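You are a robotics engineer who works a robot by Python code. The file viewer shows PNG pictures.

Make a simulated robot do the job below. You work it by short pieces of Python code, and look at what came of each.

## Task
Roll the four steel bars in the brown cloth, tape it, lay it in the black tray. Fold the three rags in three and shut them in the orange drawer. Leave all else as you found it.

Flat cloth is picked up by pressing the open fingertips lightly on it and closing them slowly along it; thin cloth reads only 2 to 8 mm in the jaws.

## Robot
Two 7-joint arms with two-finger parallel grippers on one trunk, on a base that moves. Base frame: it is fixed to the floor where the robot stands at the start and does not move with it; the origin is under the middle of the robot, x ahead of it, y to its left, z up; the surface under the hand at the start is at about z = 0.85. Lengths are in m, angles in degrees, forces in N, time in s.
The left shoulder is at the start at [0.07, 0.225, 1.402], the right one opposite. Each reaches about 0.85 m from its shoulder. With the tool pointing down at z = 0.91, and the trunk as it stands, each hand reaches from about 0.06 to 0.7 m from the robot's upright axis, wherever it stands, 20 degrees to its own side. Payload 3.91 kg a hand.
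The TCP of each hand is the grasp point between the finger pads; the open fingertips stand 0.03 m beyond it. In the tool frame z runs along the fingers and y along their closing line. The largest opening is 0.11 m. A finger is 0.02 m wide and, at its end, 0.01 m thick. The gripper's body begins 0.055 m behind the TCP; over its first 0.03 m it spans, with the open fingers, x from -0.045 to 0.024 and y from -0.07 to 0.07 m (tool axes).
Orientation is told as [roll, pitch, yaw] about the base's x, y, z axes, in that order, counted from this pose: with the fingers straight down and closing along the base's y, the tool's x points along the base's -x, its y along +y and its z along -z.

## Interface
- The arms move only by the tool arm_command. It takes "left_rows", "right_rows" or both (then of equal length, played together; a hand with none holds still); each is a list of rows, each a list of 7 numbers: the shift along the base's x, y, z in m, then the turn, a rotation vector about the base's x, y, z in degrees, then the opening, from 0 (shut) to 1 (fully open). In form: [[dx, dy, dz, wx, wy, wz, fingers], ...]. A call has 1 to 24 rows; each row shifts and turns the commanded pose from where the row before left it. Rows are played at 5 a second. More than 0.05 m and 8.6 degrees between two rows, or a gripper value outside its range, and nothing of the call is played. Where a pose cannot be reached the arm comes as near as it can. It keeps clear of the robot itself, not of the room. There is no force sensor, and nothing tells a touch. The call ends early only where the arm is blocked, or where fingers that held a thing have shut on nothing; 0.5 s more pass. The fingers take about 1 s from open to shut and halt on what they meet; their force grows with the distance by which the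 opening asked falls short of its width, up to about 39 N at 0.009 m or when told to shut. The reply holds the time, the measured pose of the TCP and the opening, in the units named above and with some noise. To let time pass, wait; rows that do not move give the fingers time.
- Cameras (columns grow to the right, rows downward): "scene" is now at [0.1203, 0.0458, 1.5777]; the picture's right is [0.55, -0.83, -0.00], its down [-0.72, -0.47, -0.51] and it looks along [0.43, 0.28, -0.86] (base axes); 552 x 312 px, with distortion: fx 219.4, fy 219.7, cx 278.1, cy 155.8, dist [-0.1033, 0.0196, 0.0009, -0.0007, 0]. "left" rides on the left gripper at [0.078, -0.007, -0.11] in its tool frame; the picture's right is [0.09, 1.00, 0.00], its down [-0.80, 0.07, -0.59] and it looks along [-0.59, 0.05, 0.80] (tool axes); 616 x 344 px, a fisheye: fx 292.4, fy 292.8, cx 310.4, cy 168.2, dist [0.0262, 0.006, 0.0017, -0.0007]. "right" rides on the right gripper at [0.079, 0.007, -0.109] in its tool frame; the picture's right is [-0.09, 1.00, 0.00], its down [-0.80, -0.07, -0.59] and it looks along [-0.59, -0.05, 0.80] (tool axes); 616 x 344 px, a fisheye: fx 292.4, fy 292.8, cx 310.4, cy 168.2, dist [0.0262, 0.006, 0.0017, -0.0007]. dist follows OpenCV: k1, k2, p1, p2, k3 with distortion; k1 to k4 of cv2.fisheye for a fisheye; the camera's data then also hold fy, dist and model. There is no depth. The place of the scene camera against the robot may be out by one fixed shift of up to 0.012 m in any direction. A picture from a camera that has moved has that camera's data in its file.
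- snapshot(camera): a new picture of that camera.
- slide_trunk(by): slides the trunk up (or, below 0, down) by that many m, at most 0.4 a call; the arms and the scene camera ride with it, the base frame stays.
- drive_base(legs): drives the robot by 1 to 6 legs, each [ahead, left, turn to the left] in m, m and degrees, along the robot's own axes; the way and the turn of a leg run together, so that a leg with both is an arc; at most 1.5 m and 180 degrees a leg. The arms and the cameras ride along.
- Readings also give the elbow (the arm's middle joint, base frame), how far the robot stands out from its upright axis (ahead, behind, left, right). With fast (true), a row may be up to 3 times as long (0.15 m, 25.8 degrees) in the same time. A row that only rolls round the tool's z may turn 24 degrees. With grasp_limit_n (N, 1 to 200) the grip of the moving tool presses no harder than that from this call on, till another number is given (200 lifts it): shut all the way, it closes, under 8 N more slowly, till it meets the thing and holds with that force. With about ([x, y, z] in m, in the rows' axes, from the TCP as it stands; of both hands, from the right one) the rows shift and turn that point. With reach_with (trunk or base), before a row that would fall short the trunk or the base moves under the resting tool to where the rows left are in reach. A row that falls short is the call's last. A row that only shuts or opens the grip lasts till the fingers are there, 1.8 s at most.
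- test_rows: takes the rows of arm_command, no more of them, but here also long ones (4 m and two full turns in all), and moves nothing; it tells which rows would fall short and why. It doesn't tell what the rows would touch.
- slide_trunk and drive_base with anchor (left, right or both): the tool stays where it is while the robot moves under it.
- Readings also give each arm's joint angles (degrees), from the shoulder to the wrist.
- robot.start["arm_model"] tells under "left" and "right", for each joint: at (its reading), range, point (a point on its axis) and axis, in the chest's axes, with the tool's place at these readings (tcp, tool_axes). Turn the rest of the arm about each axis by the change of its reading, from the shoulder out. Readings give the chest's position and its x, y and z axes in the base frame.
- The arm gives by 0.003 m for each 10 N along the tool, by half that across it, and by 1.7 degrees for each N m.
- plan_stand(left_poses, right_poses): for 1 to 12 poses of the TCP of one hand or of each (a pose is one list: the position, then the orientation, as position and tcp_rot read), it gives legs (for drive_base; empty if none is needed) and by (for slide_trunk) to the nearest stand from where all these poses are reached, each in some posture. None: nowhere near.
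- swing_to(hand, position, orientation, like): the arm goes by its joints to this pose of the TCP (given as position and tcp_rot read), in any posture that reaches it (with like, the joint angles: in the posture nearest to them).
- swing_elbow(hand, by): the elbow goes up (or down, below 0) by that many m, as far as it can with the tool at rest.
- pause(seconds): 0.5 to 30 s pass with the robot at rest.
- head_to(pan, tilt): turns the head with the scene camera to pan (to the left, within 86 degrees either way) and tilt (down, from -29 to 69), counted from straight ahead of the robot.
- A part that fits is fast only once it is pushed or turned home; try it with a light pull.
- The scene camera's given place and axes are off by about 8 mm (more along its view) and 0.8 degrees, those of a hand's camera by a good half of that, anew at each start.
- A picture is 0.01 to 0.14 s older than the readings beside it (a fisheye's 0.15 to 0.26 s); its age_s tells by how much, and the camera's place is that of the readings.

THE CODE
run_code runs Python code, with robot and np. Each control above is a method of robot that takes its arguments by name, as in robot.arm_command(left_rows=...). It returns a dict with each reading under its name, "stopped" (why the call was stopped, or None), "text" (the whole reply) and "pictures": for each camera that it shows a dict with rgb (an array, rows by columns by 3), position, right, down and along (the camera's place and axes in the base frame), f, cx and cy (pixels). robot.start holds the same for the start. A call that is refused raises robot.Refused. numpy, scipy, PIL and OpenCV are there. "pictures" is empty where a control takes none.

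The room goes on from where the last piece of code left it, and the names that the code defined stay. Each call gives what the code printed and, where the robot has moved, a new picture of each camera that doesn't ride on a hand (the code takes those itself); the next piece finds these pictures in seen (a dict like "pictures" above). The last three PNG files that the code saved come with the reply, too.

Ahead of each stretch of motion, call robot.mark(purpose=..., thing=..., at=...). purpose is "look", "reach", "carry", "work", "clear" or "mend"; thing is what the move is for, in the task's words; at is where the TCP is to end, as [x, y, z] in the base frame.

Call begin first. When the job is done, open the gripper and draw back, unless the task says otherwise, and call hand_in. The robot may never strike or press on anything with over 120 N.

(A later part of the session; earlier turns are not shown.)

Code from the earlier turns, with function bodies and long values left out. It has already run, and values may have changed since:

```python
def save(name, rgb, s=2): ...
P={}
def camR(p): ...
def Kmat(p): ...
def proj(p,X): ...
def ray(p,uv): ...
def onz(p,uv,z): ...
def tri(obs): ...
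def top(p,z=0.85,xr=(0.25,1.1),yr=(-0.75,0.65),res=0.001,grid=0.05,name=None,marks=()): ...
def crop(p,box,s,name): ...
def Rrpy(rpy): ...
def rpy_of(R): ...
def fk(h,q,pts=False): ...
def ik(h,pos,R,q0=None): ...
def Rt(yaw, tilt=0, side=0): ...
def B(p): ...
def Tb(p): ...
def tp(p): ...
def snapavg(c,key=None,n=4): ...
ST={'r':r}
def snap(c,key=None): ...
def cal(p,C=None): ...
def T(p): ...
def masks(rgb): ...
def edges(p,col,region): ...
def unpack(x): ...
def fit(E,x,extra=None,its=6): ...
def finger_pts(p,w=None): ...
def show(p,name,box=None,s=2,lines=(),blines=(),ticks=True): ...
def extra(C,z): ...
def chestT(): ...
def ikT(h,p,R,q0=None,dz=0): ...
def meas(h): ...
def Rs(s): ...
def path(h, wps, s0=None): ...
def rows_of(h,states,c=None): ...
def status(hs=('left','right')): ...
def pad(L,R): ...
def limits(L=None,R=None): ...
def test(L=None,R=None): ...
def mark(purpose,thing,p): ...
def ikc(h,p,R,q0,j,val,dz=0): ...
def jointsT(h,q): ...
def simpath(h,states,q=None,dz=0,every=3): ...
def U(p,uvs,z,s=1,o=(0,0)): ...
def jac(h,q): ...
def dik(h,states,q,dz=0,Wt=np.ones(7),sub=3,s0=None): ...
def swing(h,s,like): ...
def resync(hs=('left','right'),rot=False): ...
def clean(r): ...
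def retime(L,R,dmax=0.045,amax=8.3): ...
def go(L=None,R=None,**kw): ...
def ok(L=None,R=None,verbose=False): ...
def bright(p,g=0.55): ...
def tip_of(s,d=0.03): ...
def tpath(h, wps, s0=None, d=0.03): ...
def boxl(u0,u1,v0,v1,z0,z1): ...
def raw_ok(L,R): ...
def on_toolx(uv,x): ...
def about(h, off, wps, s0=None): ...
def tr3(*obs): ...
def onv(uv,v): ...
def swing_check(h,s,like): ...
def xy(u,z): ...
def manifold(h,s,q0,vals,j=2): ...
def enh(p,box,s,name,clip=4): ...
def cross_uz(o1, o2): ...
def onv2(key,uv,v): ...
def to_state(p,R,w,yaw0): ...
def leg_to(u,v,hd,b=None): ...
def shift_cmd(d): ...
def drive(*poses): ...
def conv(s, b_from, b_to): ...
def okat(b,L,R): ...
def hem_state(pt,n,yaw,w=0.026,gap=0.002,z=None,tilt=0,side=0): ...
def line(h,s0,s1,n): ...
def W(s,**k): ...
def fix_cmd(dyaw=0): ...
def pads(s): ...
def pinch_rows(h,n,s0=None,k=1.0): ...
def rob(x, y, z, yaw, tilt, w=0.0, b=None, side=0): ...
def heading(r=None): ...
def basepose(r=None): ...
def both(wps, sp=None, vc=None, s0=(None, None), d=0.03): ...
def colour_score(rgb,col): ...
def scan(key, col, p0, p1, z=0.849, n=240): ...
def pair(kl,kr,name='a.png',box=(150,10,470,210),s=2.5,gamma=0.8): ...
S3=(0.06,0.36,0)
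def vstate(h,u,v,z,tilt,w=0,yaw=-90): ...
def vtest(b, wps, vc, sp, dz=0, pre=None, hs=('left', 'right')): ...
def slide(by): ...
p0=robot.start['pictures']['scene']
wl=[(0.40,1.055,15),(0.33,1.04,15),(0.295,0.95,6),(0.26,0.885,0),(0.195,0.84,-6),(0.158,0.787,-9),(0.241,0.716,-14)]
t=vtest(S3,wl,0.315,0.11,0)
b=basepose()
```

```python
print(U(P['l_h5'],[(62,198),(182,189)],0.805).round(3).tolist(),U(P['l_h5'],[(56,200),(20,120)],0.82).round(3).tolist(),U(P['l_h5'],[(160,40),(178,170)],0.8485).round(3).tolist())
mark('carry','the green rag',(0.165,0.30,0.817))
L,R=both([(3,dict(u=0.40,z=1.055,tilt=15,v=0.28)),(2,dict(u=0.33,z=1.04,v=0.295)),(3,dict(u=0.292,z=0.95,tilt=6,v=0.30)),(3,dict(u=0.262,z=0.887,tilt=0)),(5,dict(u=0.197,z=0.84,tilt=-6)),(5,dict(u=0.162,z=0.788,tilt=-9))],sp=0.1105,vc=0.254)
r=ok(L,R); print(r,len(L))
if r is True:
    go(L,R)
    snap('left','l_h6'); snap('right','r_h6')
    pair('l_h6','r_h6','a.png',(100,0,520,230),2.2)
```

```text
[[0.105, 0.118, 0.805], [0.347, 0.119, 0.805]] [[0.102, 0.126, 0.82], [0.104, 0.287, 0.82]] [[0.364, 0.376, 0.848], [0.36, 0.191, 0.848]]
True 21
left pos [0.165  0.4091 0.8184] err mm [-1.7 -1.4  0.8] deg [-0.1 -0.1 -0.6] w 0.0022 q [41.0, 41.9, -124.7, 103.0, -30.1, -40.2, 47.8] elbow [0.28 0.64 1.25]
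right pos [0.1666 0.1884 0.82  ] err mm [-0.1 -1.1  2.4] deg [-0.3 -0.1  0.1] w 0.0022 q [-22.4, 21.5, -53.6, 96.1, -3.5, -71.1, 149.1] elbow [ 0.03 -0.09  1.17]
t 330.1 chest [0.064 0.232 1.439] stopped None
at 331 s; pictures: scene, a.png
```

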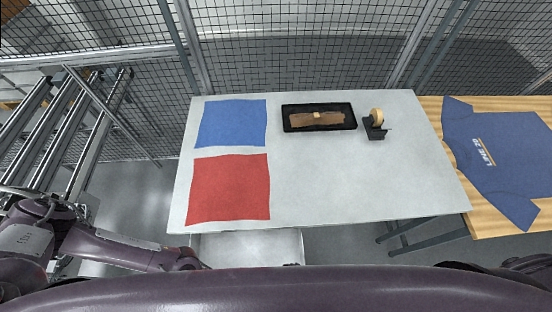

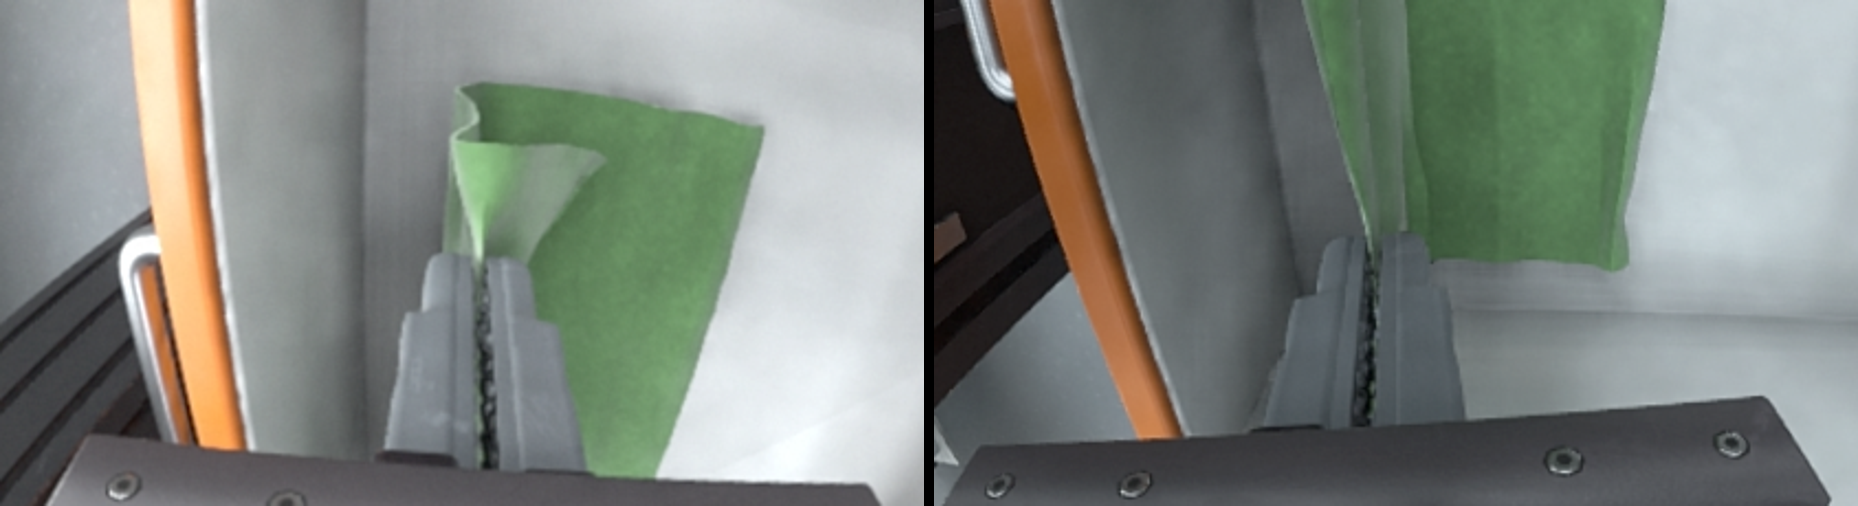

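```python
for k,vs in (('l_h6',(0.44,0.41,0.38,0.35,0.32)),('r_h6',(0.25,0.22,0.19,0.165))):
    for v in vs: print(k,v,scan(k,'green',(0.23,v),(0.29,v),z=0.703).round(4))
print(U(P['l_h6'],[(447,58),(318,38),(308,40)],0.703).round(4).tolist(),U(P['r_h6'],[(415,121),(330,119)],0.703).round(4).tolist())
print('floor/wall',U(P['r_h6'],[(380,141),(480,144),(262,100),(250,30)],0.701).round(4).tolist(),U(P['l_h6'],[(266,30),(265,180)],0.701).round(4).tolist())
enh(P['l_h6'],(280,20,470,220),5.5,'a.png',2.0); enh(P['r_h6'],(250,0,450,150),6,'b.png',2.5)
```

```text
l_h6 0.44 [0.2456 0.44  ]
l_h6 0.41 [0.2451 0.41  ]
l_h6 0.38 [0.2453 0.38  ]
l_h6 0.35 [0.2458 0.35  ]
l_h6 0.32 [0.2466 0.32  ]
r_h6 0.25 [0.2476 0.25  ]
r_h6 0.22 [0.2443 0.22  ]
r_h6 0.19 [0.2398 0.19  ]
r_h6 0.165 [0.2373 0.165 ]
[[0.246, 0.4451, 0.703], [0.1456, 0.4429, 0.703], [0.1381, 0.4405, 0.703]] [[0.2419, 0.1449, 0.703], [0.168, 0.1452, 0.703]]
floor/wall [[0.2124, 0.1225, 0.701], [0.3082, 0.1231, 0.701], [0.1083, 0.1637, 0.701], [0.1078, 0.2266, 0.701]] [[0.1037, 0.4451, 0.701], [0.1037, 0.2944, 0.701]]
at 331 s; pictures: a.png, b.png
```

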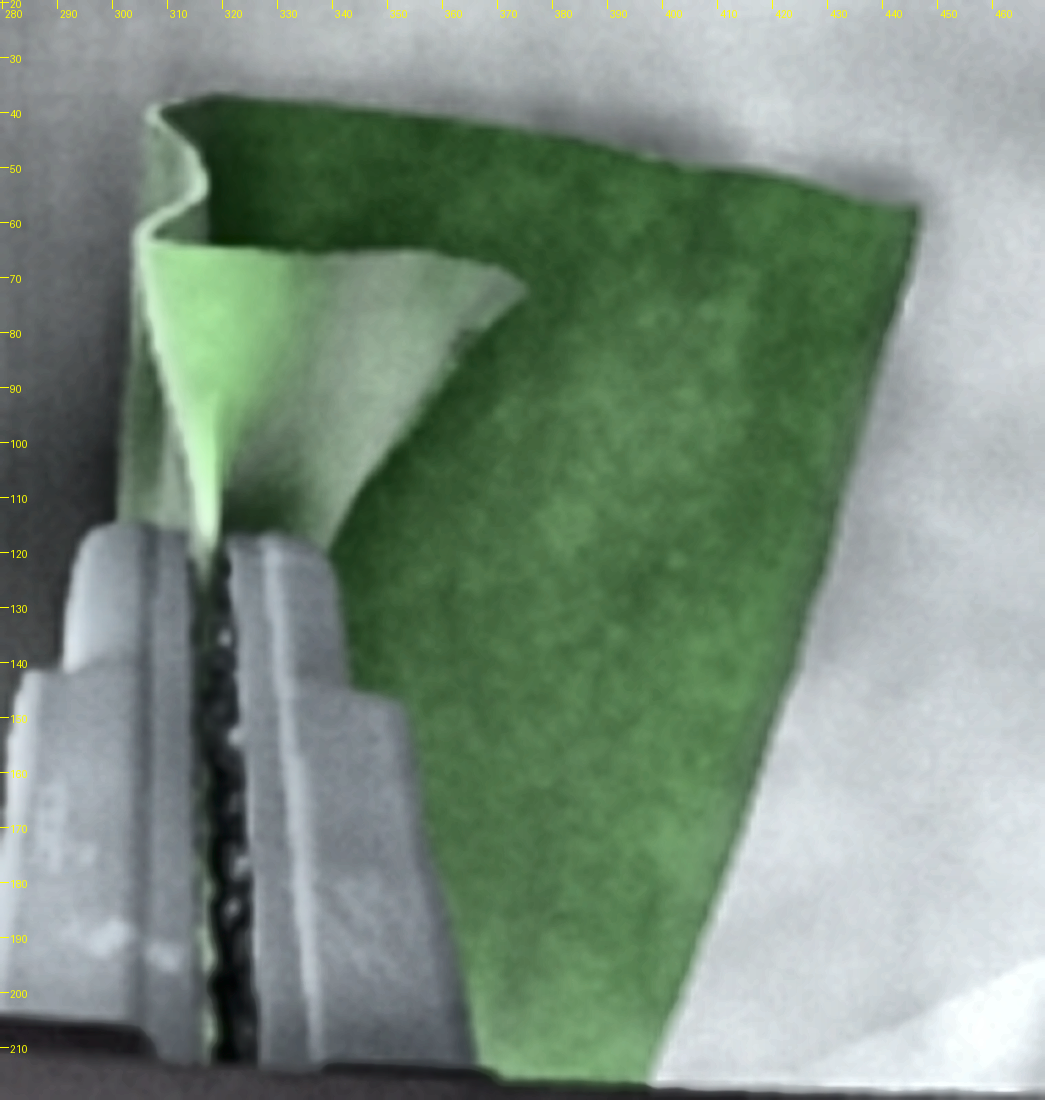

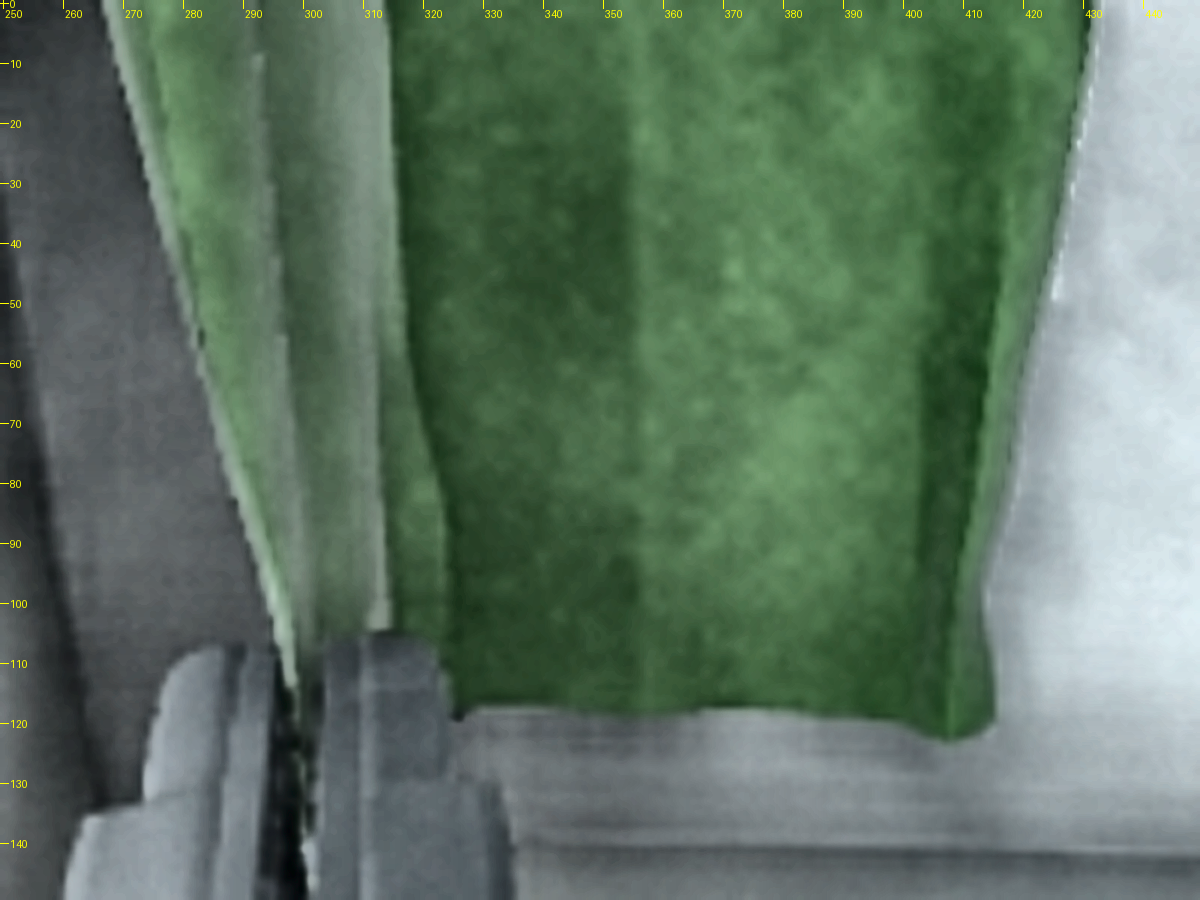

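```python
for uv in [(375,72),(368,68),(355,65),(335,65),(305,63),(317,53),(307,40),(318,37)]: print(uv,onv2('l_h6',uv,0.444),onv2('l_h6',uv,0.44))
for z in (0.705,0.72,0.735):
    print(z,U(P['l_h6'],[(375,72),(355,97),(340,118)],z).round(3).tolist(),U(P['r_h6'],[(314,10),(318,60),(324,100)],z).round(3).tolist())
print(T(P['l_h6'])['position'],T(P['r_h6'])['position'])
```

```text
(375, 72) [0.1861 0.444  0.7782] [0.1873 0.44   0.7642]
(368, 68) [0.1825 0.444  0.7727] [0.1834 0.44   0.7582]
(355, 65) [0.1754 0.444  0.7708] [0.1756 0.44   0.7561]
(335, 65) [0.1649 0.444  0.7767] [0.1642 0.44   0.7626]
(305, 63) [0.1495 0.444  0.7803] [0.1473 0.44   0.7665]
(317, 53) [0.1523 0.444  0.7556] [0.1504 0.44   0.7395]
(307, 40) [0.1401 0.444  0.7205] [0.137  0.44   0.7011]
(318, 37) [0.1457 0.444  0.7045] [0.1432 0.44   0.6836]
0.705 [[0.192, 0.423, 0.705], [0.18, 0.4, 0.705], [0.171, 0.379, 0.705]] [[0.161, 0.238, 0.705], [0.161, 0.199, 0.705], [0.164, 0.164, 0.705]]
0.72 [[0.191, 0.427, 0.72], [0.18, 0.405, 0.72], [0.171, 0.386, 0.72]] [[0.164, 0.24, 0.72], [0.164, 0.203, 0.72], [0.166, 0.171, 0.72]]
0.735 [[0.19, 0.432, 0.735], [0.179, 0.411, 0.735], [0.171, 0.393, 0.735]] [[0.166, 0.241, 0.735], [0.166, 0.207, 0.735], [0.168, 0.177, 0.735]]
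[0.17317472 0.48690114 0.92807929] [0.19563883 0.26115775 0.92944779]
at 331 s; pictures: none, as the robot has not moved
```

```python
mark('work','the green rag',(0.238,0.30,0.747))
L,R=both([(2,dict(u=0.160,z=0.767,tilt=-11)),(4,dict(u=0.203,z=0.742,tilt=-14)),(3,dict(z=0.718,L=dict(u=0.234),R=dict(u=0.230)))],sp=0.1105,vc=0.30)
r=ok(L,R); print(r,len(L))
if r is True:
    go(L,R)
    snapavg('left','l_h7',2); snapavg('right','r_h7',2)
    pair('l_h7','r_h7','a.png',(130,0,430,200),3)
    for k,vs in (('l_h7',(0.43,0.41,0.38,0.35)),('r_h7',(0.23,0.21,0.19,0.165))):
        for v in vs: print(k,v,scan(k,'green',(0.18,v),(0.125,v),z=0.707).round(4))
```

```text
True 9
left pos [0.2406 0.4089 0.748 ] err mm [-0.7 -1.6  0.9] deg [-0.1  0.  -0.6] w 0.0022 q [40.1, 30.5, -119.2, 77.6, -36.7, -20.7, 45.4] elbow [0.3  0.59 1.23]
right pos [0.2378 0.1887 0.7496] err mm [ 0.5 -0.8  2.5] deg [-0.2 -0.   0.1] w 0.0022 q [-13.7, 6.6, -38.9, 71.8, -13.3, -67.3, 140.6] elbow [ 0.08 -0.02  1.14]
t 333.1 chest [0.066 0.232 1.44 ] stopped None
l_h7 0.43 [0.1572 0.43  ]
l_h7 0.41 [0.1565 0.41  ]
l_h7 0.38 [0.1568 0.38  ]
l_h7 0.35 [0.1542 0.35  ]
r_h7 0.23 [0.1551 0.23  ]
r_h7 0.21 [0.1558 0.21  ]
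r_h7 0.19 [0.1565 0.19  ]
r_h7 0.165 [0.1574 0.165 ]
at 334 s; pictures: scene, a.png
```

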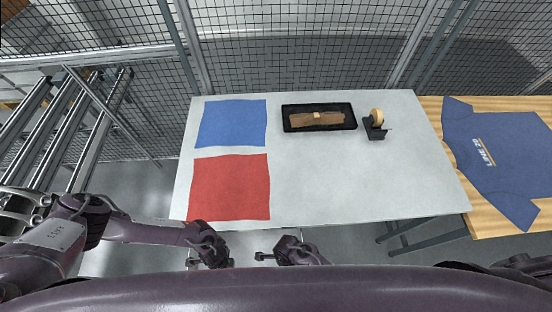

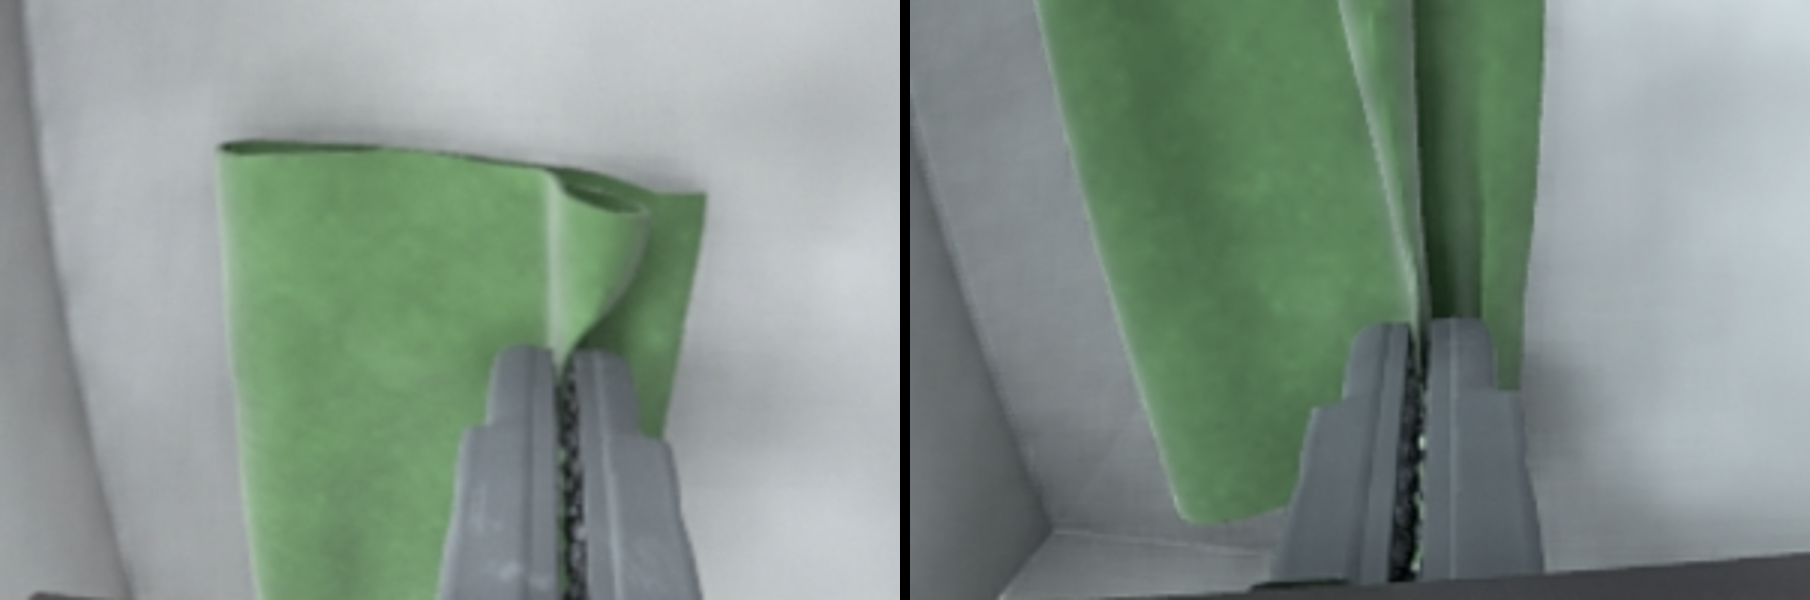

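```python
for k,vs in (('l_h7',(0.44,0.425)),('r_h7',(0.25,0.23,0.21,0.19))):
    for v in vs: print(k,v,scan(k,'green',(0.243,v),(0.285,v),z=0.703).round(4))
print([onv2('l_h7',uv,0.445).tolist() for uv in [(346,70),(313,57),(365,65),(203,50)]])
enh(P['l_h7'],(280,35,380,135),11,'a.png',2.0); enh(P['r_h7'],(250,0,370,140),8,'b.png',2.5)
```

```text
l_h7 0.44 [0.2514 0.44  ]
l_h7 0.425 [0.2509 0.425 ]
r_h7 0.25 [0.2516 0.25  ]
r_h7 0.23 [0.25 0.23]
r_h7 0.21 [0.2479 0.21  ]
r_h7 0.19 [nan nan]
[[0.2431, 0.445, 0.716], [0.2227, 0.445, 0.7014], [0.2513, 0.445, 0.7001], [0.1587, 0.445, 0.711]]
at 334 s; pictures: a.png, b.png
```

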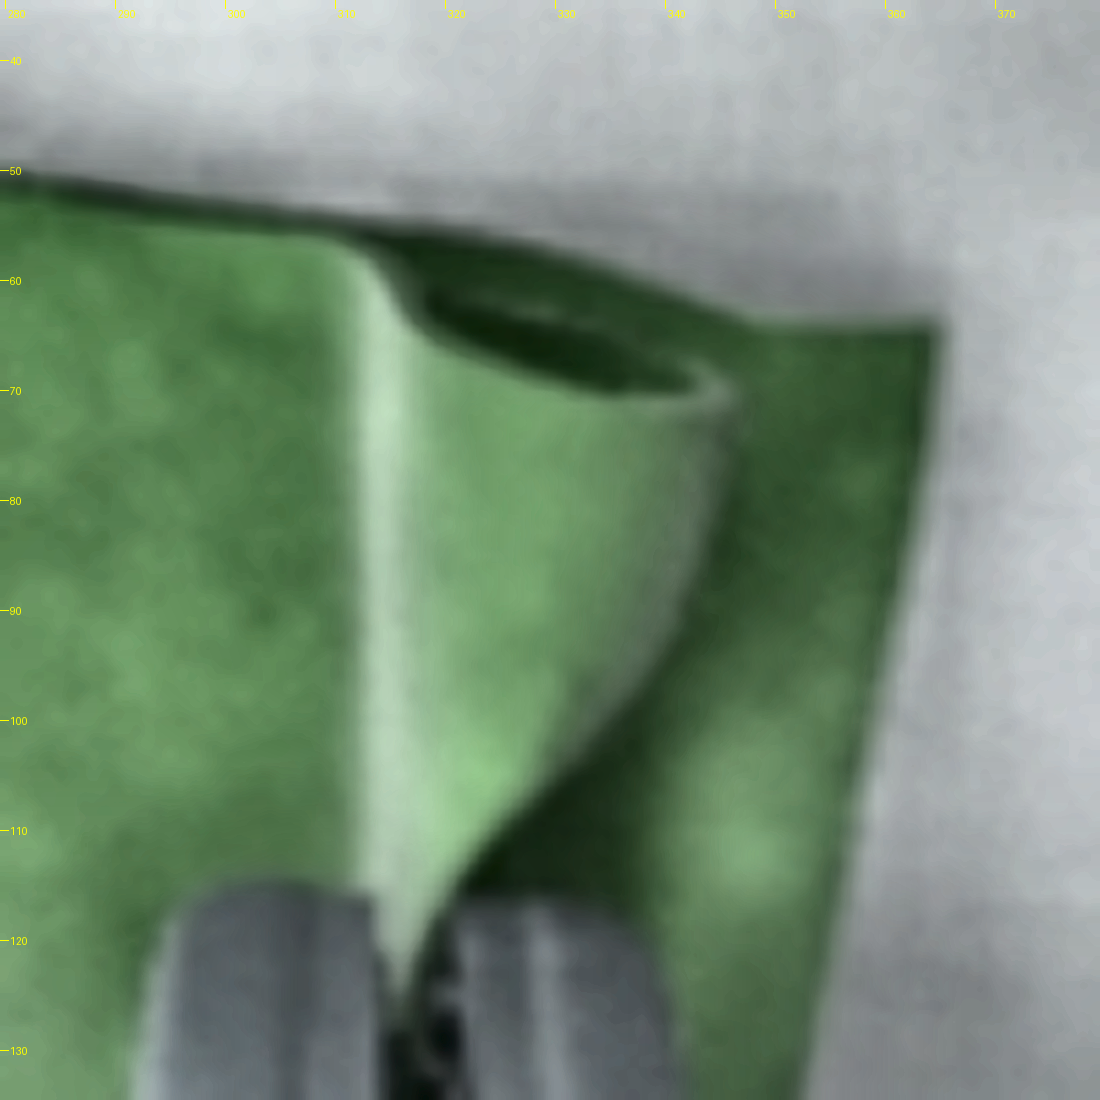

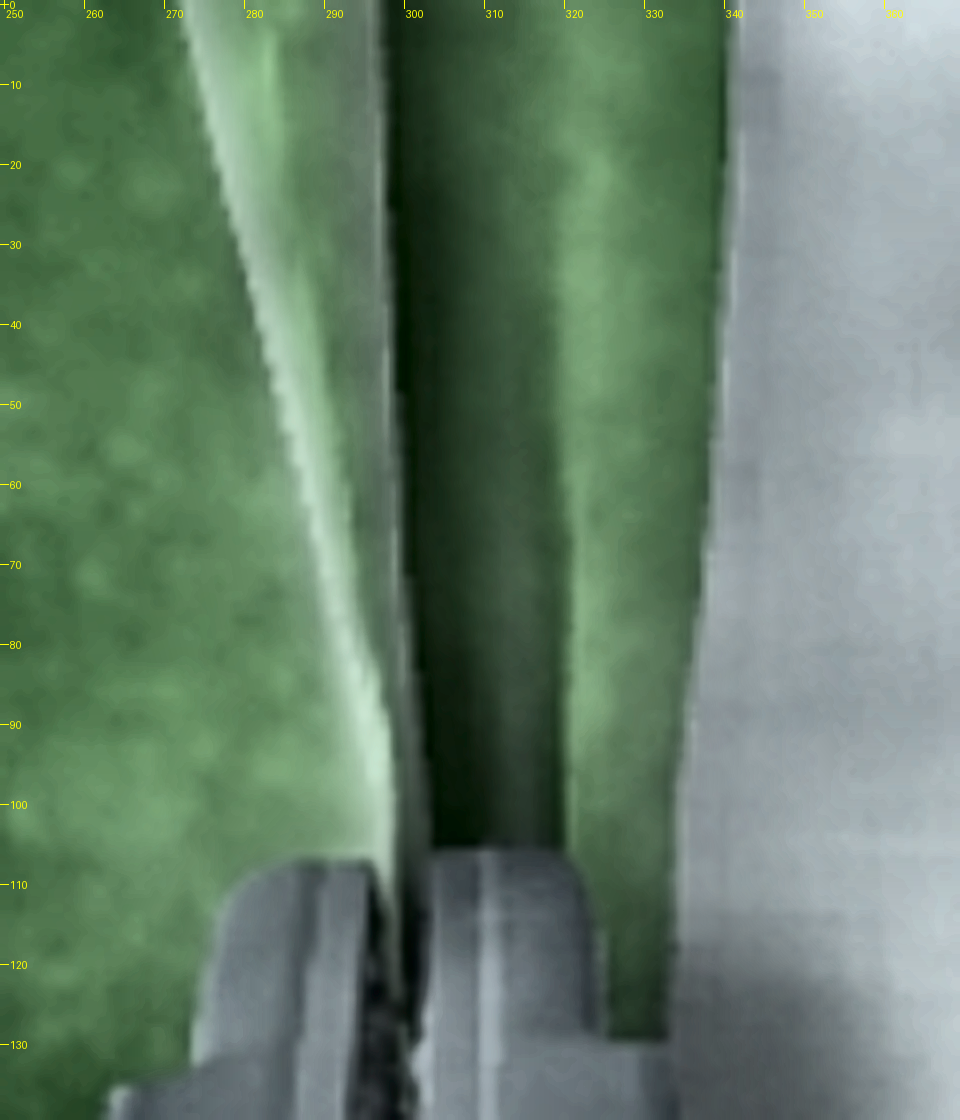

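```python
snapavg('scene','s_r0',5)
top(T(bright(P['s_r0'],0.8)),z=0.85,name='a.png',xr=(0.33,1.03),yr=(0.17,0.62),res=0.0007,grid=0.05)
for v in (0.25,0.275,0.33,0.385,0.44,0.495,0.52):
    print(v,'red',scan('s_r0','red',(0.45,v),(0.37,v)).round(4)[0],scan('s_r0','red',(0.62,v),(0.688,v)).round(4)[0],'blue',scan('s_r0','blue',(0.76,v),(0.68,v)).round(4)[0],scan('s_r0','blue',(0.93,v),(1.0,v)).round(4)[0])
for u in (0.41,0.48,0.57,0.65): print(u,'red',scan('s_r0','red',(u,0.29),(u,0.2)).round(4)[1],scan('s_r0','red',(u,0.48),(u,0.57)).round(4)[1])
for u in (0.725,0.79,0.88,0.95): print(u,'blue',scan('s_r0','blue',(u,0.29),(u,0.2)).round(4)[1],scan('s_r0','blue',(u,0.48),(u,0.57)).round(4)[1])
b=basepose()
up=[(0.25,0.76,-10),(0.29,0.88,0),(0.42,0.90,0)]
print('red ridge',vtest(b,up+[(0.482,0.89,0),(0.482,0.848,0),(0.49,0.95,8),(0.48,1.05,15)],0.385,0.11))
for dz in (0,-0.05,-0.1,-0.15,-0.2):
    for t in (0,8,15):
        r=vtest(b,[(0.3,0.9+dz,5),(0.45,0.92,t),(0.712,0.89,t),(0.712,0.848,t)],0.385,0.11,dz); print('blue hem',dz,t,r if r is True else r[:150].replace('\n',' | '))
```

```text
0.25 red 0.3944 0.6638 blue 0.7018 0.9698
0.275 red 0.3961 0.6641 blue 0.7024 0.969
0.33 red 0.4001 0.6627 blue 0.7098 0.9725
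0.385 red 0.3971 0.6675 blue 0.7108 0.978
0.44 red 0.373 0.6627 blue 0.7141 0.9772
0.495 red 0.3995 0.6573 blue 0.7118 0.9748
0.52 red 0.3928 0.6553 blue 0.7078 0.9742
0.41 red 0.238 0.5338
0.48 red 0.2377 0.5331
0.57 red 0.2354 0.5308
0.65 red 0.241 0.5369
0.725 blue 0.2471 0.5421
0.79 blue 0.2418 0.538
0.88 blue 0.235 0.5316
0.95 blue 0.2377 0.5308
red ridge True
blue hem 0 0 left hand would fall short: row 3, 4 (row 3: joint 3 at its end (1 is at the shoulder); short by 0.023 m and 0.0 degrees; the last pose is in reach wi
blue hem 0 8 right hand would fall short: row 3, 4 (row 3: the arm would meet the robot's body; short by 0.065 m and 0.0 degrees; the last pose is in reach with th
blue hem 0 15 right hand would fall short: row 3, 4 (row 3: the arm would meet the robot's body; short by 0.041 m and 0.0 degrees; the last pose is in reach with th
blue hem -0.05 0 left hand would fall short: row 4 (row 4: joint 3 at its end (1 is at the shoulder); short by 0.043 m and 0.0 degrees; another posture of the arm reac
blue hem -0.05 8 right hand would fall short: row 3, 4 (row 3: the arm would meet the robot's body; short by 0.032 m and 0.0 degrees; the last pose is in reach with th
blue hem -0.05 15 right hand would fall short: row 4 (row 4: the arm would meet the robot's body; short by 0.042 m and 0.0 degrees; the last pose is in reach with the t
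blue hem -0.1 0 right hand would fall short: row 3, 4 (row 3: the arm would meet the robot's body; short by 0.196 m and 0.0 degrees; the last pose is in reach with th
blue hem -0.1 8 right hand would fall short: row 3, 4 (row 3: the arm would meet the robot's body; short by 0.17 m and 0.0 degrees; the last pose is in reach with the
blue hem -0.1 15 True
blue hem -0.15 0 right hand would fall short: row 2, 3, 4 (row 2: joint 6 at its end (1 is at the shoulder); short by 0.012 m and 0.0 degrees; the last pose is in reac
blue hem -0.15 8 right hand would fall short: row 3, 4 (row 3: the arm would meet the robot's body; short by 0.132 m and 0.0 degrees; another posture of the arm reache
blue hem -0.15 15 True
blue hem -0.2 0 right hand would fall short: row 2, 3, 4 (row 2: joint 6 at its end (1 is at the shoulder); short by 0.072 m and 2.0 degrees; the last pose is in reac
blue hem -0.2 8 right hand would fall short: row 2, 3, 4 (row 2: joint 6 at its end (1 is at the shoulder); short by 0.038 m and 0.0 degrees; another posture of the a
blue hem -0.2 15 right hand would fall short: row 3, 4 (row 3: the arm would meet the robot's body; short by 0.073 m and 0.0 degrees; another posture of the arm reache
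at 334 s; pictures: scene, a.png
```

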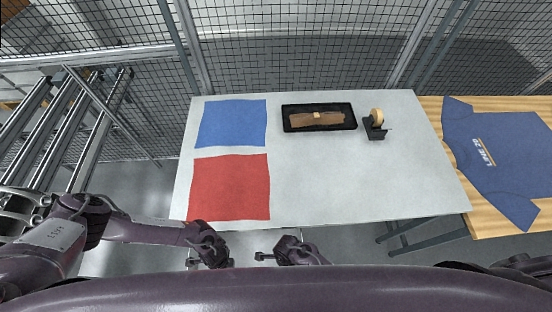

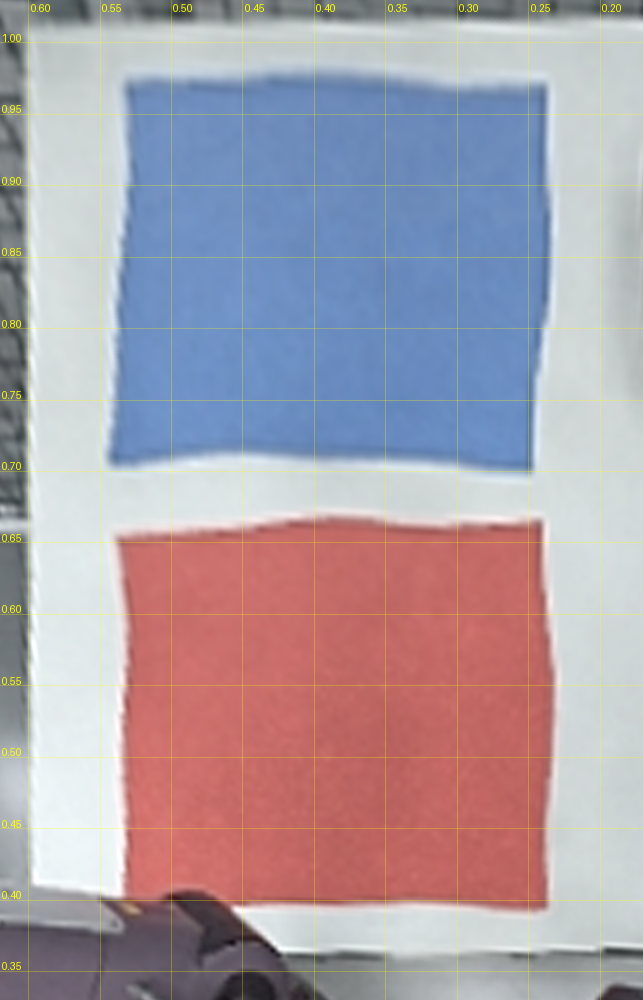

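```python
mark('clear','the green rag',(0.26,0.30,0.82))
L,R=both([(2,dict(w=0.018,du=0.011)),(2,dict(w=0.022,du=0.009,z=0.728,tilt=-11)),(2,dict(u=0.255,z=0.79,tilt=-5,w=0.03))],sp=0.1105,vc=0.30)
L2,R2=both([(3,dict(u=0.30,z=0.888,tilt=0,v=0.315,w=0.032)),(3,dict(u=0.42,z=0.91,v=0.365)),(3,dict(u=0.484,z=0.905,v=0.385,sp=0.11))],sp=0.1105,vc=0.30,s0=(L[-1],R[-1]))
r=ok(np.r_[L,L2],np.r_[R,R2]); print(r)
if r is True:
    go(L,R,quiet=True)
    snapavg('left','l_h8',2); snapavg('right','r_h8',2)
    pair('l_h8','r_h8','a.png',(130,0,430,230),3)
```

```text
True
at 335 s; pictures: scene, a.png
```

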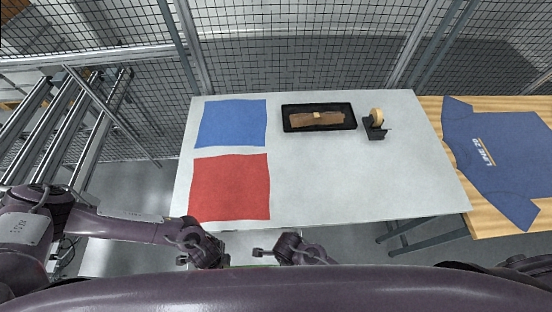

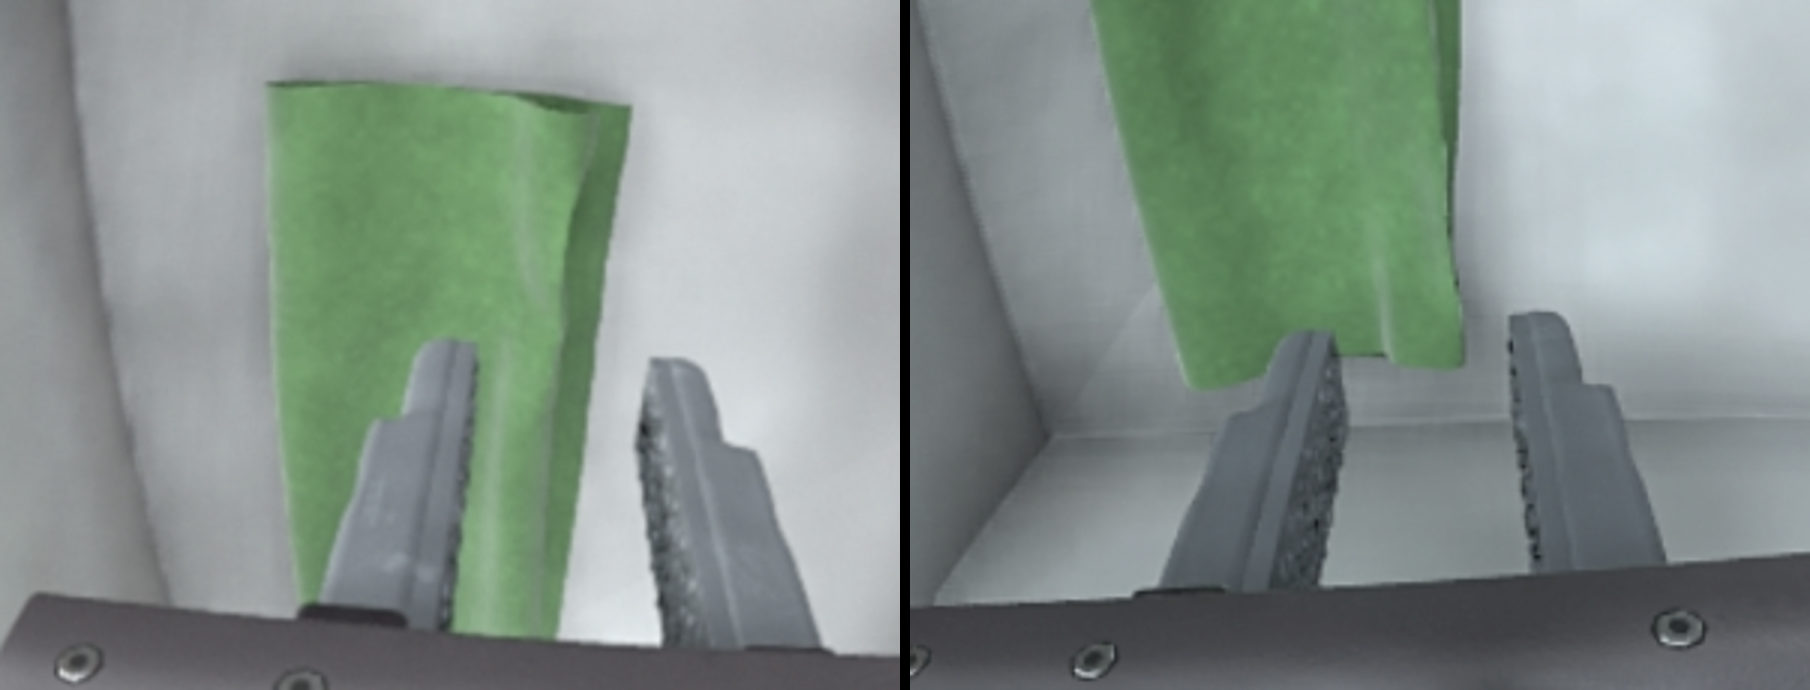

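```python
mark('reach','the red rag',(0.484,0.385,0.878))
go(L2,R2)
snapavg('left','l_r1',2); snapavg('right','r_r1',2)
pair('l_r1','r_r1','a.png',(0,0,616,344),1.5)
for k,vs in (('l_r1',(0.52,0.495,0.47,0.44)),('r_r1',(0.33,0.30,0.275,0.25))):
    for v in vs: print(k,v,scan(k,'red',(0.43,v),(0.375,v),z=0.85).round(4)[0],scan(k,'red',(0.62,v),(0.685,v),z=0.85).round(4)[0],scan(k,'blue',(0.75,v),(0.685,v),z=0.85).round(4)[0])
print(scan('l_r1','red',(0.484,0.51),(0.484,0.55),z=0.85),scan('r_r1','red',(0.484,0.26),(0.484,0.22),z=0.85),scan('r_r1','red',(0.44,0.26),(0.44,0.22),z=0.85))
```

```text
left pos [0.4829 0.4939 0.9363] err mm [-1.1 -1.   1.3] deg [-0.1  0.  -0.5] w 0.0326 q [68.9, 50.7, -108.2, 92.6, -55.6, -14.8, 39.6] elbow [0.32 0.67 1.36]
right pos [0.484  0.2736 0.9373] err mm [-0.  -1.4  2.3] deg [-0.2 -0.   0.1] w 0.0303 q [9.4, -6.8, -36.4, 78.1, -5.9, -89.6, 132.1] elbow [0.2  0.05 1.15]
t 337.9 chest [0.067 0.233 1.44 ] stopped None
l_r1 0.52 0.3826 0.6543 0.7029
l_r1 0.495 0.3879 0.6559 0.7068
l_r1 0.47 0.3925 0.657 0.7095
l_r1 0.44 0.395 0.66 0.7089
r_r1 0.33 0.3987 0.6641 0.7084
r_r1 0.3 0.3978 0.6638 0.7046
r_r1 0.275 0.395 0.6635 0.7008
r_r1 0.25 0.3932 0.6649 0.6989
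[0.484      0.53343096] [0.484      0.23456067] [0.44       0.24912134]
at 338 s; pictures: scene, a.png
```

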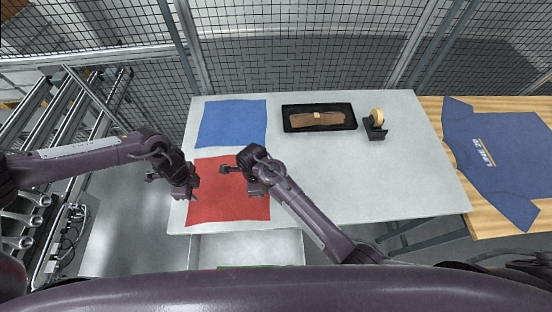

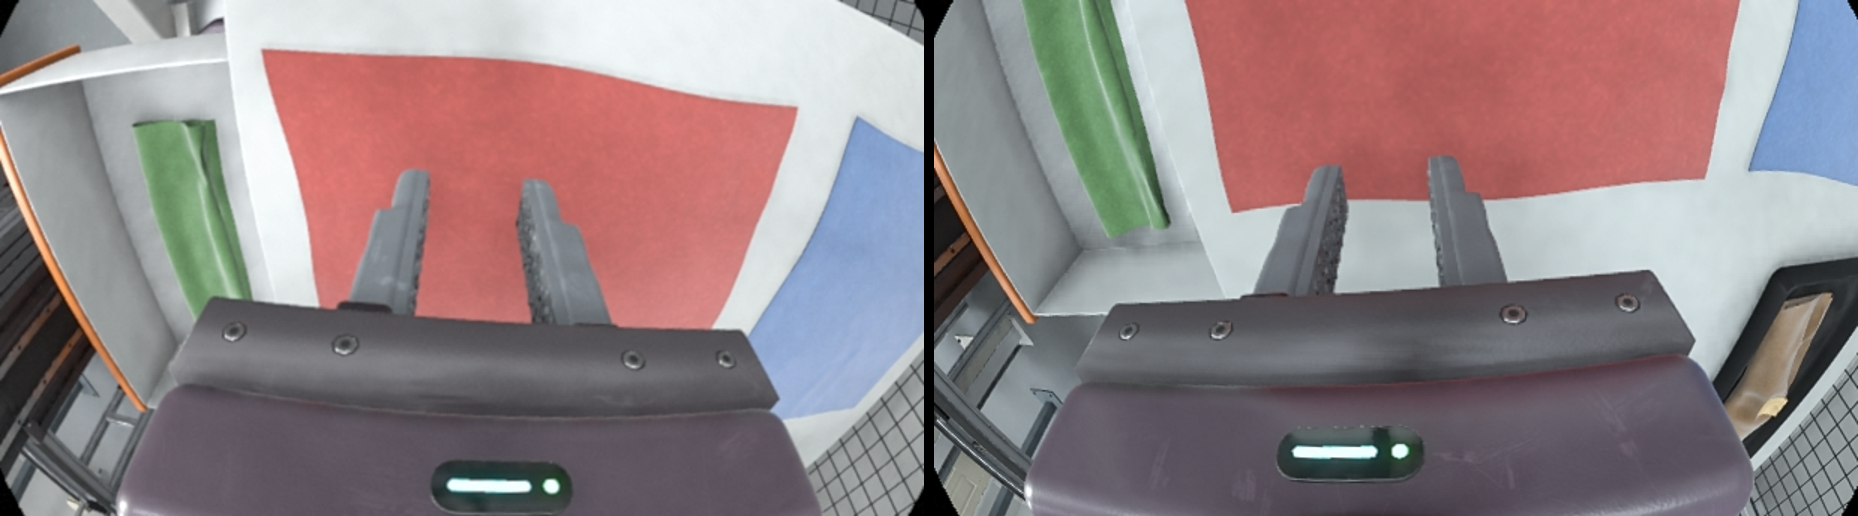

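```python
L,R=both([(3,dict(z=0.856,L=dict(u=0.4765),R=dict(u=0.482))),(2,dict(L=dict(z=0.8478),R=dict(z=0.847))),(4,dict(w=0.013)),(1,dict(w=0.0)),(2,dict())],sp=0.11,vc=0.385)
r=ok(L,R); print(r)
if r is True:
    go(L,R,grasp_limit_n=20)
    snap('left','l_r2'); snap('right','r_r2')
    pair('l_r2','r_r2','a.png',(100,0,520,230),2.2)
```

```text
True
left pos [0.4766 0.4929 0.8812] err mm [ 0.1 -2.1  3.4] deg [-0.1  0.1 -0.5] w 0.0022 q [64.0, 45.6, -111.4, 84.2, -48.1, -14.2, 36.9] elbow [0.33 0.66 1.34]
right pos [0.4825 0.2744 0.8814] err mm [ 0.5 -0.5  4.4] deg [-0.1  0.2  0. ] w 0.0022 q [11.8, -6.9, -37.0, 66.8, -10.3, -80.2, 137.1] elbow [0.21 0.05 1.15]
t 342.4 chest [0.066 0.233 1.439] stopped None
at 342 s; pictures: scene, a.png
```

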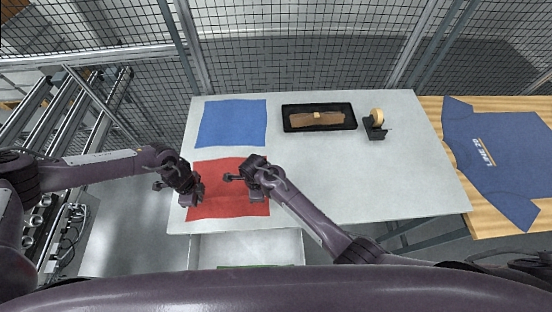

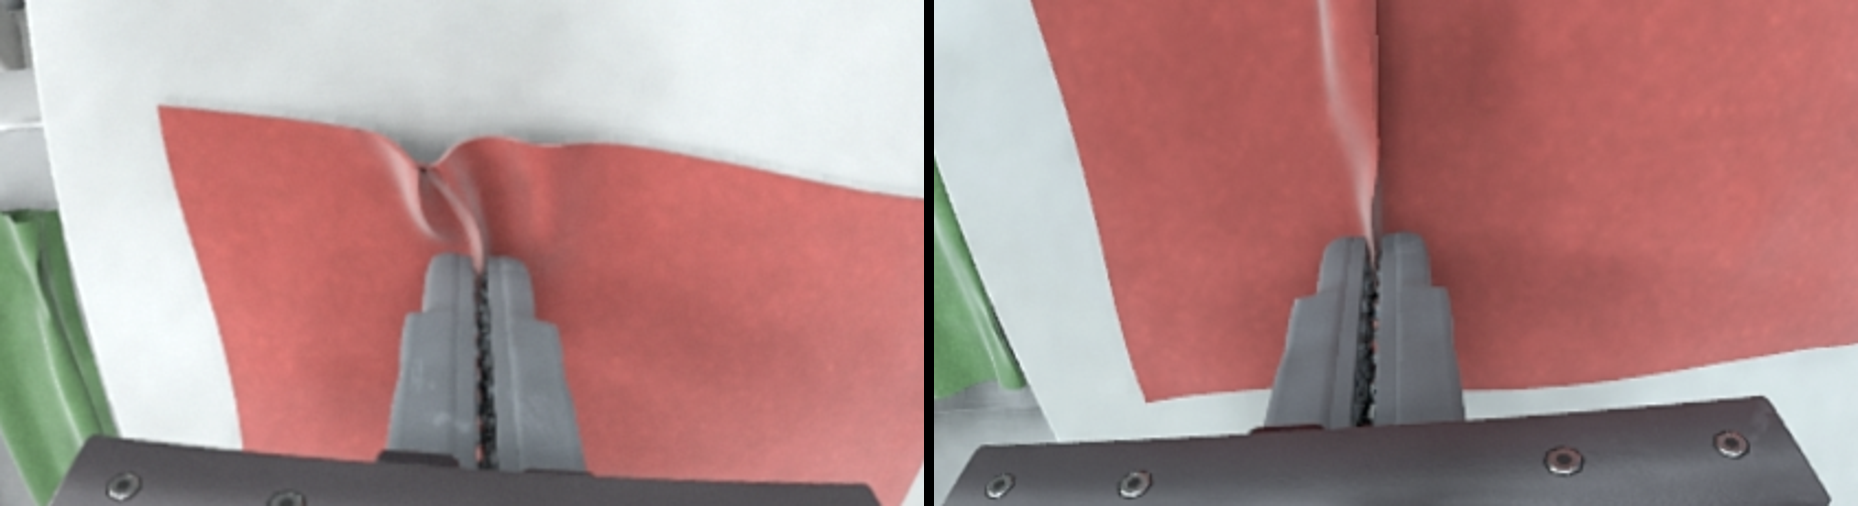

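```python
for k,vs in (('l_r2',(0.52,0.495,0.47)),('r_r2',(0.30,0.275,0.25))):
    for v in vs: print(k,v,scan(k,'red',(0.44,v),(0.385,v),z=0.85).round(4)[0],scan(k,'red',(0.61,v),(0.68,v),z=0.85).round(4)[0])
lift=[(3,dict(z=0.90,u=0.49,tilt=4)),(3,dict(z=0.99,u=0.485,tilt=11,v=0.36)),(3,dict(z=1.05,u=0.43,tilt=15,v=0.325)),(3,dict(u=0.33,z=1.04,v=0.302)),(3,dict(u=0.275,z=0.955,tilt=4,v=0.30)),(3,dict(u=0.252,z=0.895,tilt=-2))]
lay=[(2,dict(u=0.264,z=0.869,tilt=4)),(4,dict(u=0.312,z=0.832,tilt=17)),(4,dict(u=0.345,z=0.786,tilt=25))]
back=[(2,dict(u=0.346,z=0.77)),(4,dict(u=0.305,z=0.744)),(3,dict(u=0.272,z=0.718))]
L,R=both(lift+lay+back,sp=0.1105,vc=0.385); print(ok(L,R),len(L))
kw={h+'_rows':rows_of(h,a[1::2])[0] for h,a in (('left',L),('right',R))}; print(robot.test_rows(**kw)['text'][:600])
```

```text
l_r2 0.52 0.4 0.6396
l_r2 0.495 0.4046 0.6422
l_r2 0.47 0.408 0.6431
r_r2 0.3 0.4126 0.6525
r_r2 0.275 0.4105 0.6522
r_r2 0.25 0.4085 0.6539
True 37
every row is in reach
at 342 s; pictures: scene
```

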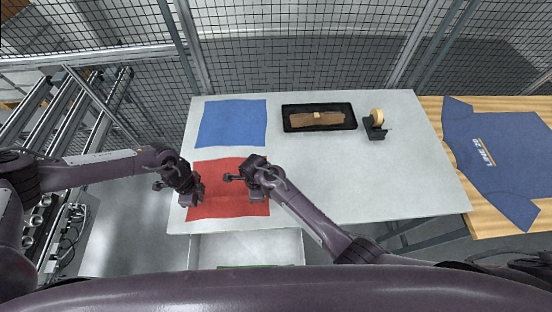

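```python
mark('carry','the red rag',(0.252,0.30,0.925))
L,R=both(lift,sp=0.1105,vc=0.385); go(L,R)
snap('left','l_r3'); snap('right','r_r3')
pair('l_r3','r_r3','a.png',(150,0,470,200),2.8)
```

```text
left pos [0.2517 0.4087 0.9266] err mm [-1.3 -1.7  1.6] deg [ 0.   0.  -0.5] w 0.0019 q [48.7, 53.6, -109.7, 121.8, -52.3, -45.5, 56.6] elbow [0.28 0.68 1.31]
right pos [0.2532 0.1888 0.9275] err mm [ 0.1 -0.6  2.5] deg [-0.5 -0.   0.2] w 0.0022 q [-20.2, 22.7, -47.3, 114.9, -11.8, -86.4, 152.2] elbow [ 0.05 -0.1   1.17]
t 347.2 chest [0.065 0.232 1.439] stopped None
at 348 s; pictures: scene, a.png
```

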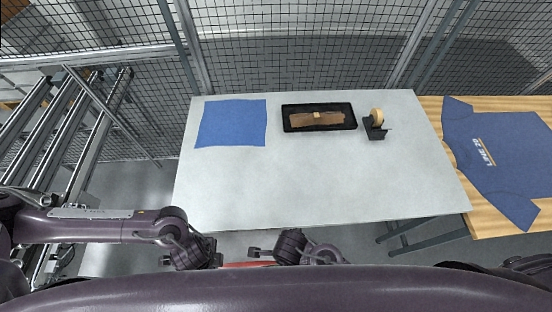

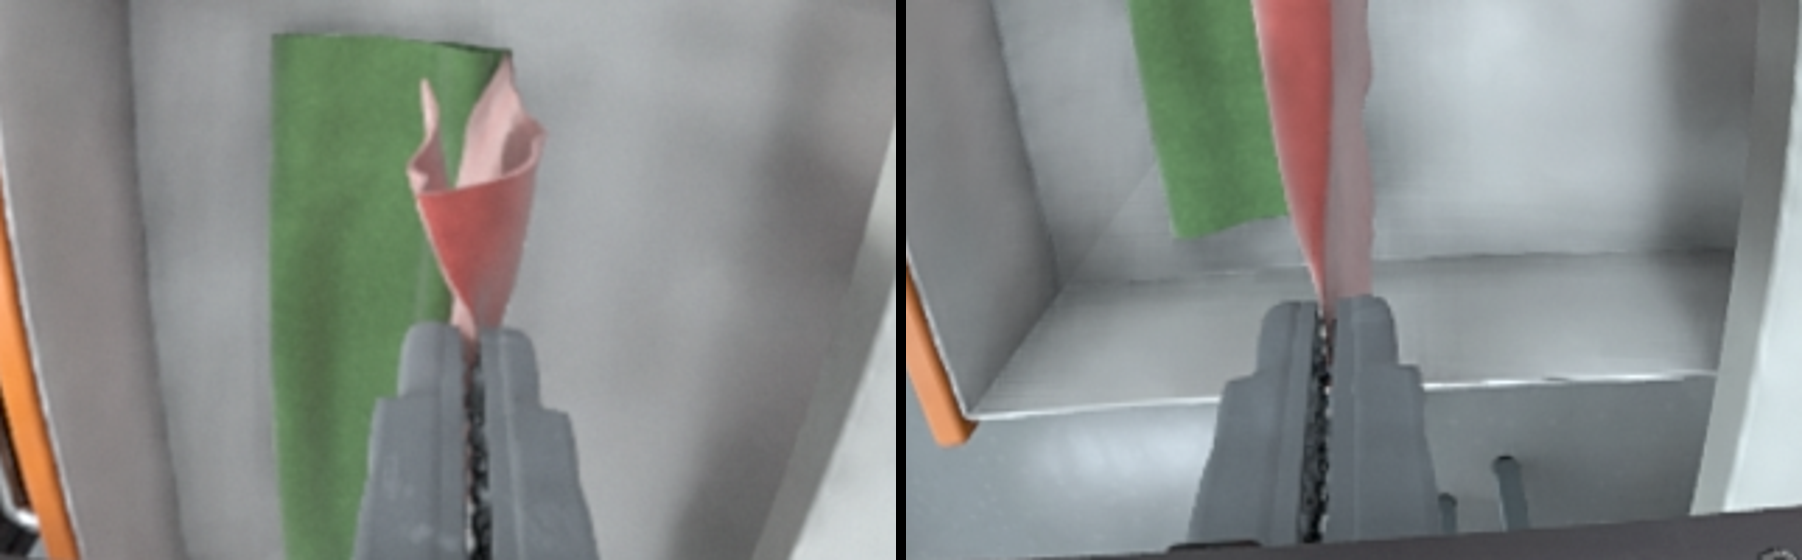

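```python
mark('work','the red rag',(0.332,0.30,0.813))
L,R=both(lay,sp=0.1105,vc=0.30); go(L,R)
snap('left','l_r4'); snap('right','r_r4')
pair('l_r4','r_r4','a.png',(100,0,420,200),2.8)
for k,vs in (('l_r4',(0.44,0.41,0.38,0.35,0.32)),('r_r4',(0.25,0.22,0.19,0.165))):
    for v in vs: print(k,v,scan(k,'red',(0.285,v),(0.23,v),z=0.703).round(4))
```

```text
left pos [0.3313 0.4078 0.8147] err mm [-1.1 -2.7  1.5] deg [ 0.2  0.1 -0.5] w 0.0019 q [41.4, 41.8, -127.2, 96.7, 15.2, -52.4, 15.1] elbow [0.28 0.64 1.26]
right pos [0.3324 0.1877 0.8155] err mm [ 0.1 -1.7  2.3] deg [-0.3  0.1  0. ] w 0.0022 q [5.3, 25.2, -84.3, 86.9, 31.8, -55.7, 146.8] elbow [ 0.16 -0.1   1.16]
t 350.9 chest [0.066 0.232 1.44 ] stopped None
l_r4 0.44 [0.2652 0.44  ]
l_r4 0.41 [0.2638 0.41  ]
l_r4 0.38 [0.2624 0.38  ]
l_r4 0.35 [0.2597 0.35  ]
l_r4 0.32 [0.256 0.32 ]
r_r4 0.25 [0.2615 0.25  ]
r_r4 0.22 [0.2641 0.22  ]
r_r4 0.19 [0.2631 0.19  ]
r_r4 0.165 [0.262 0.165]
at 351 s; pictures: scene, a.png
```

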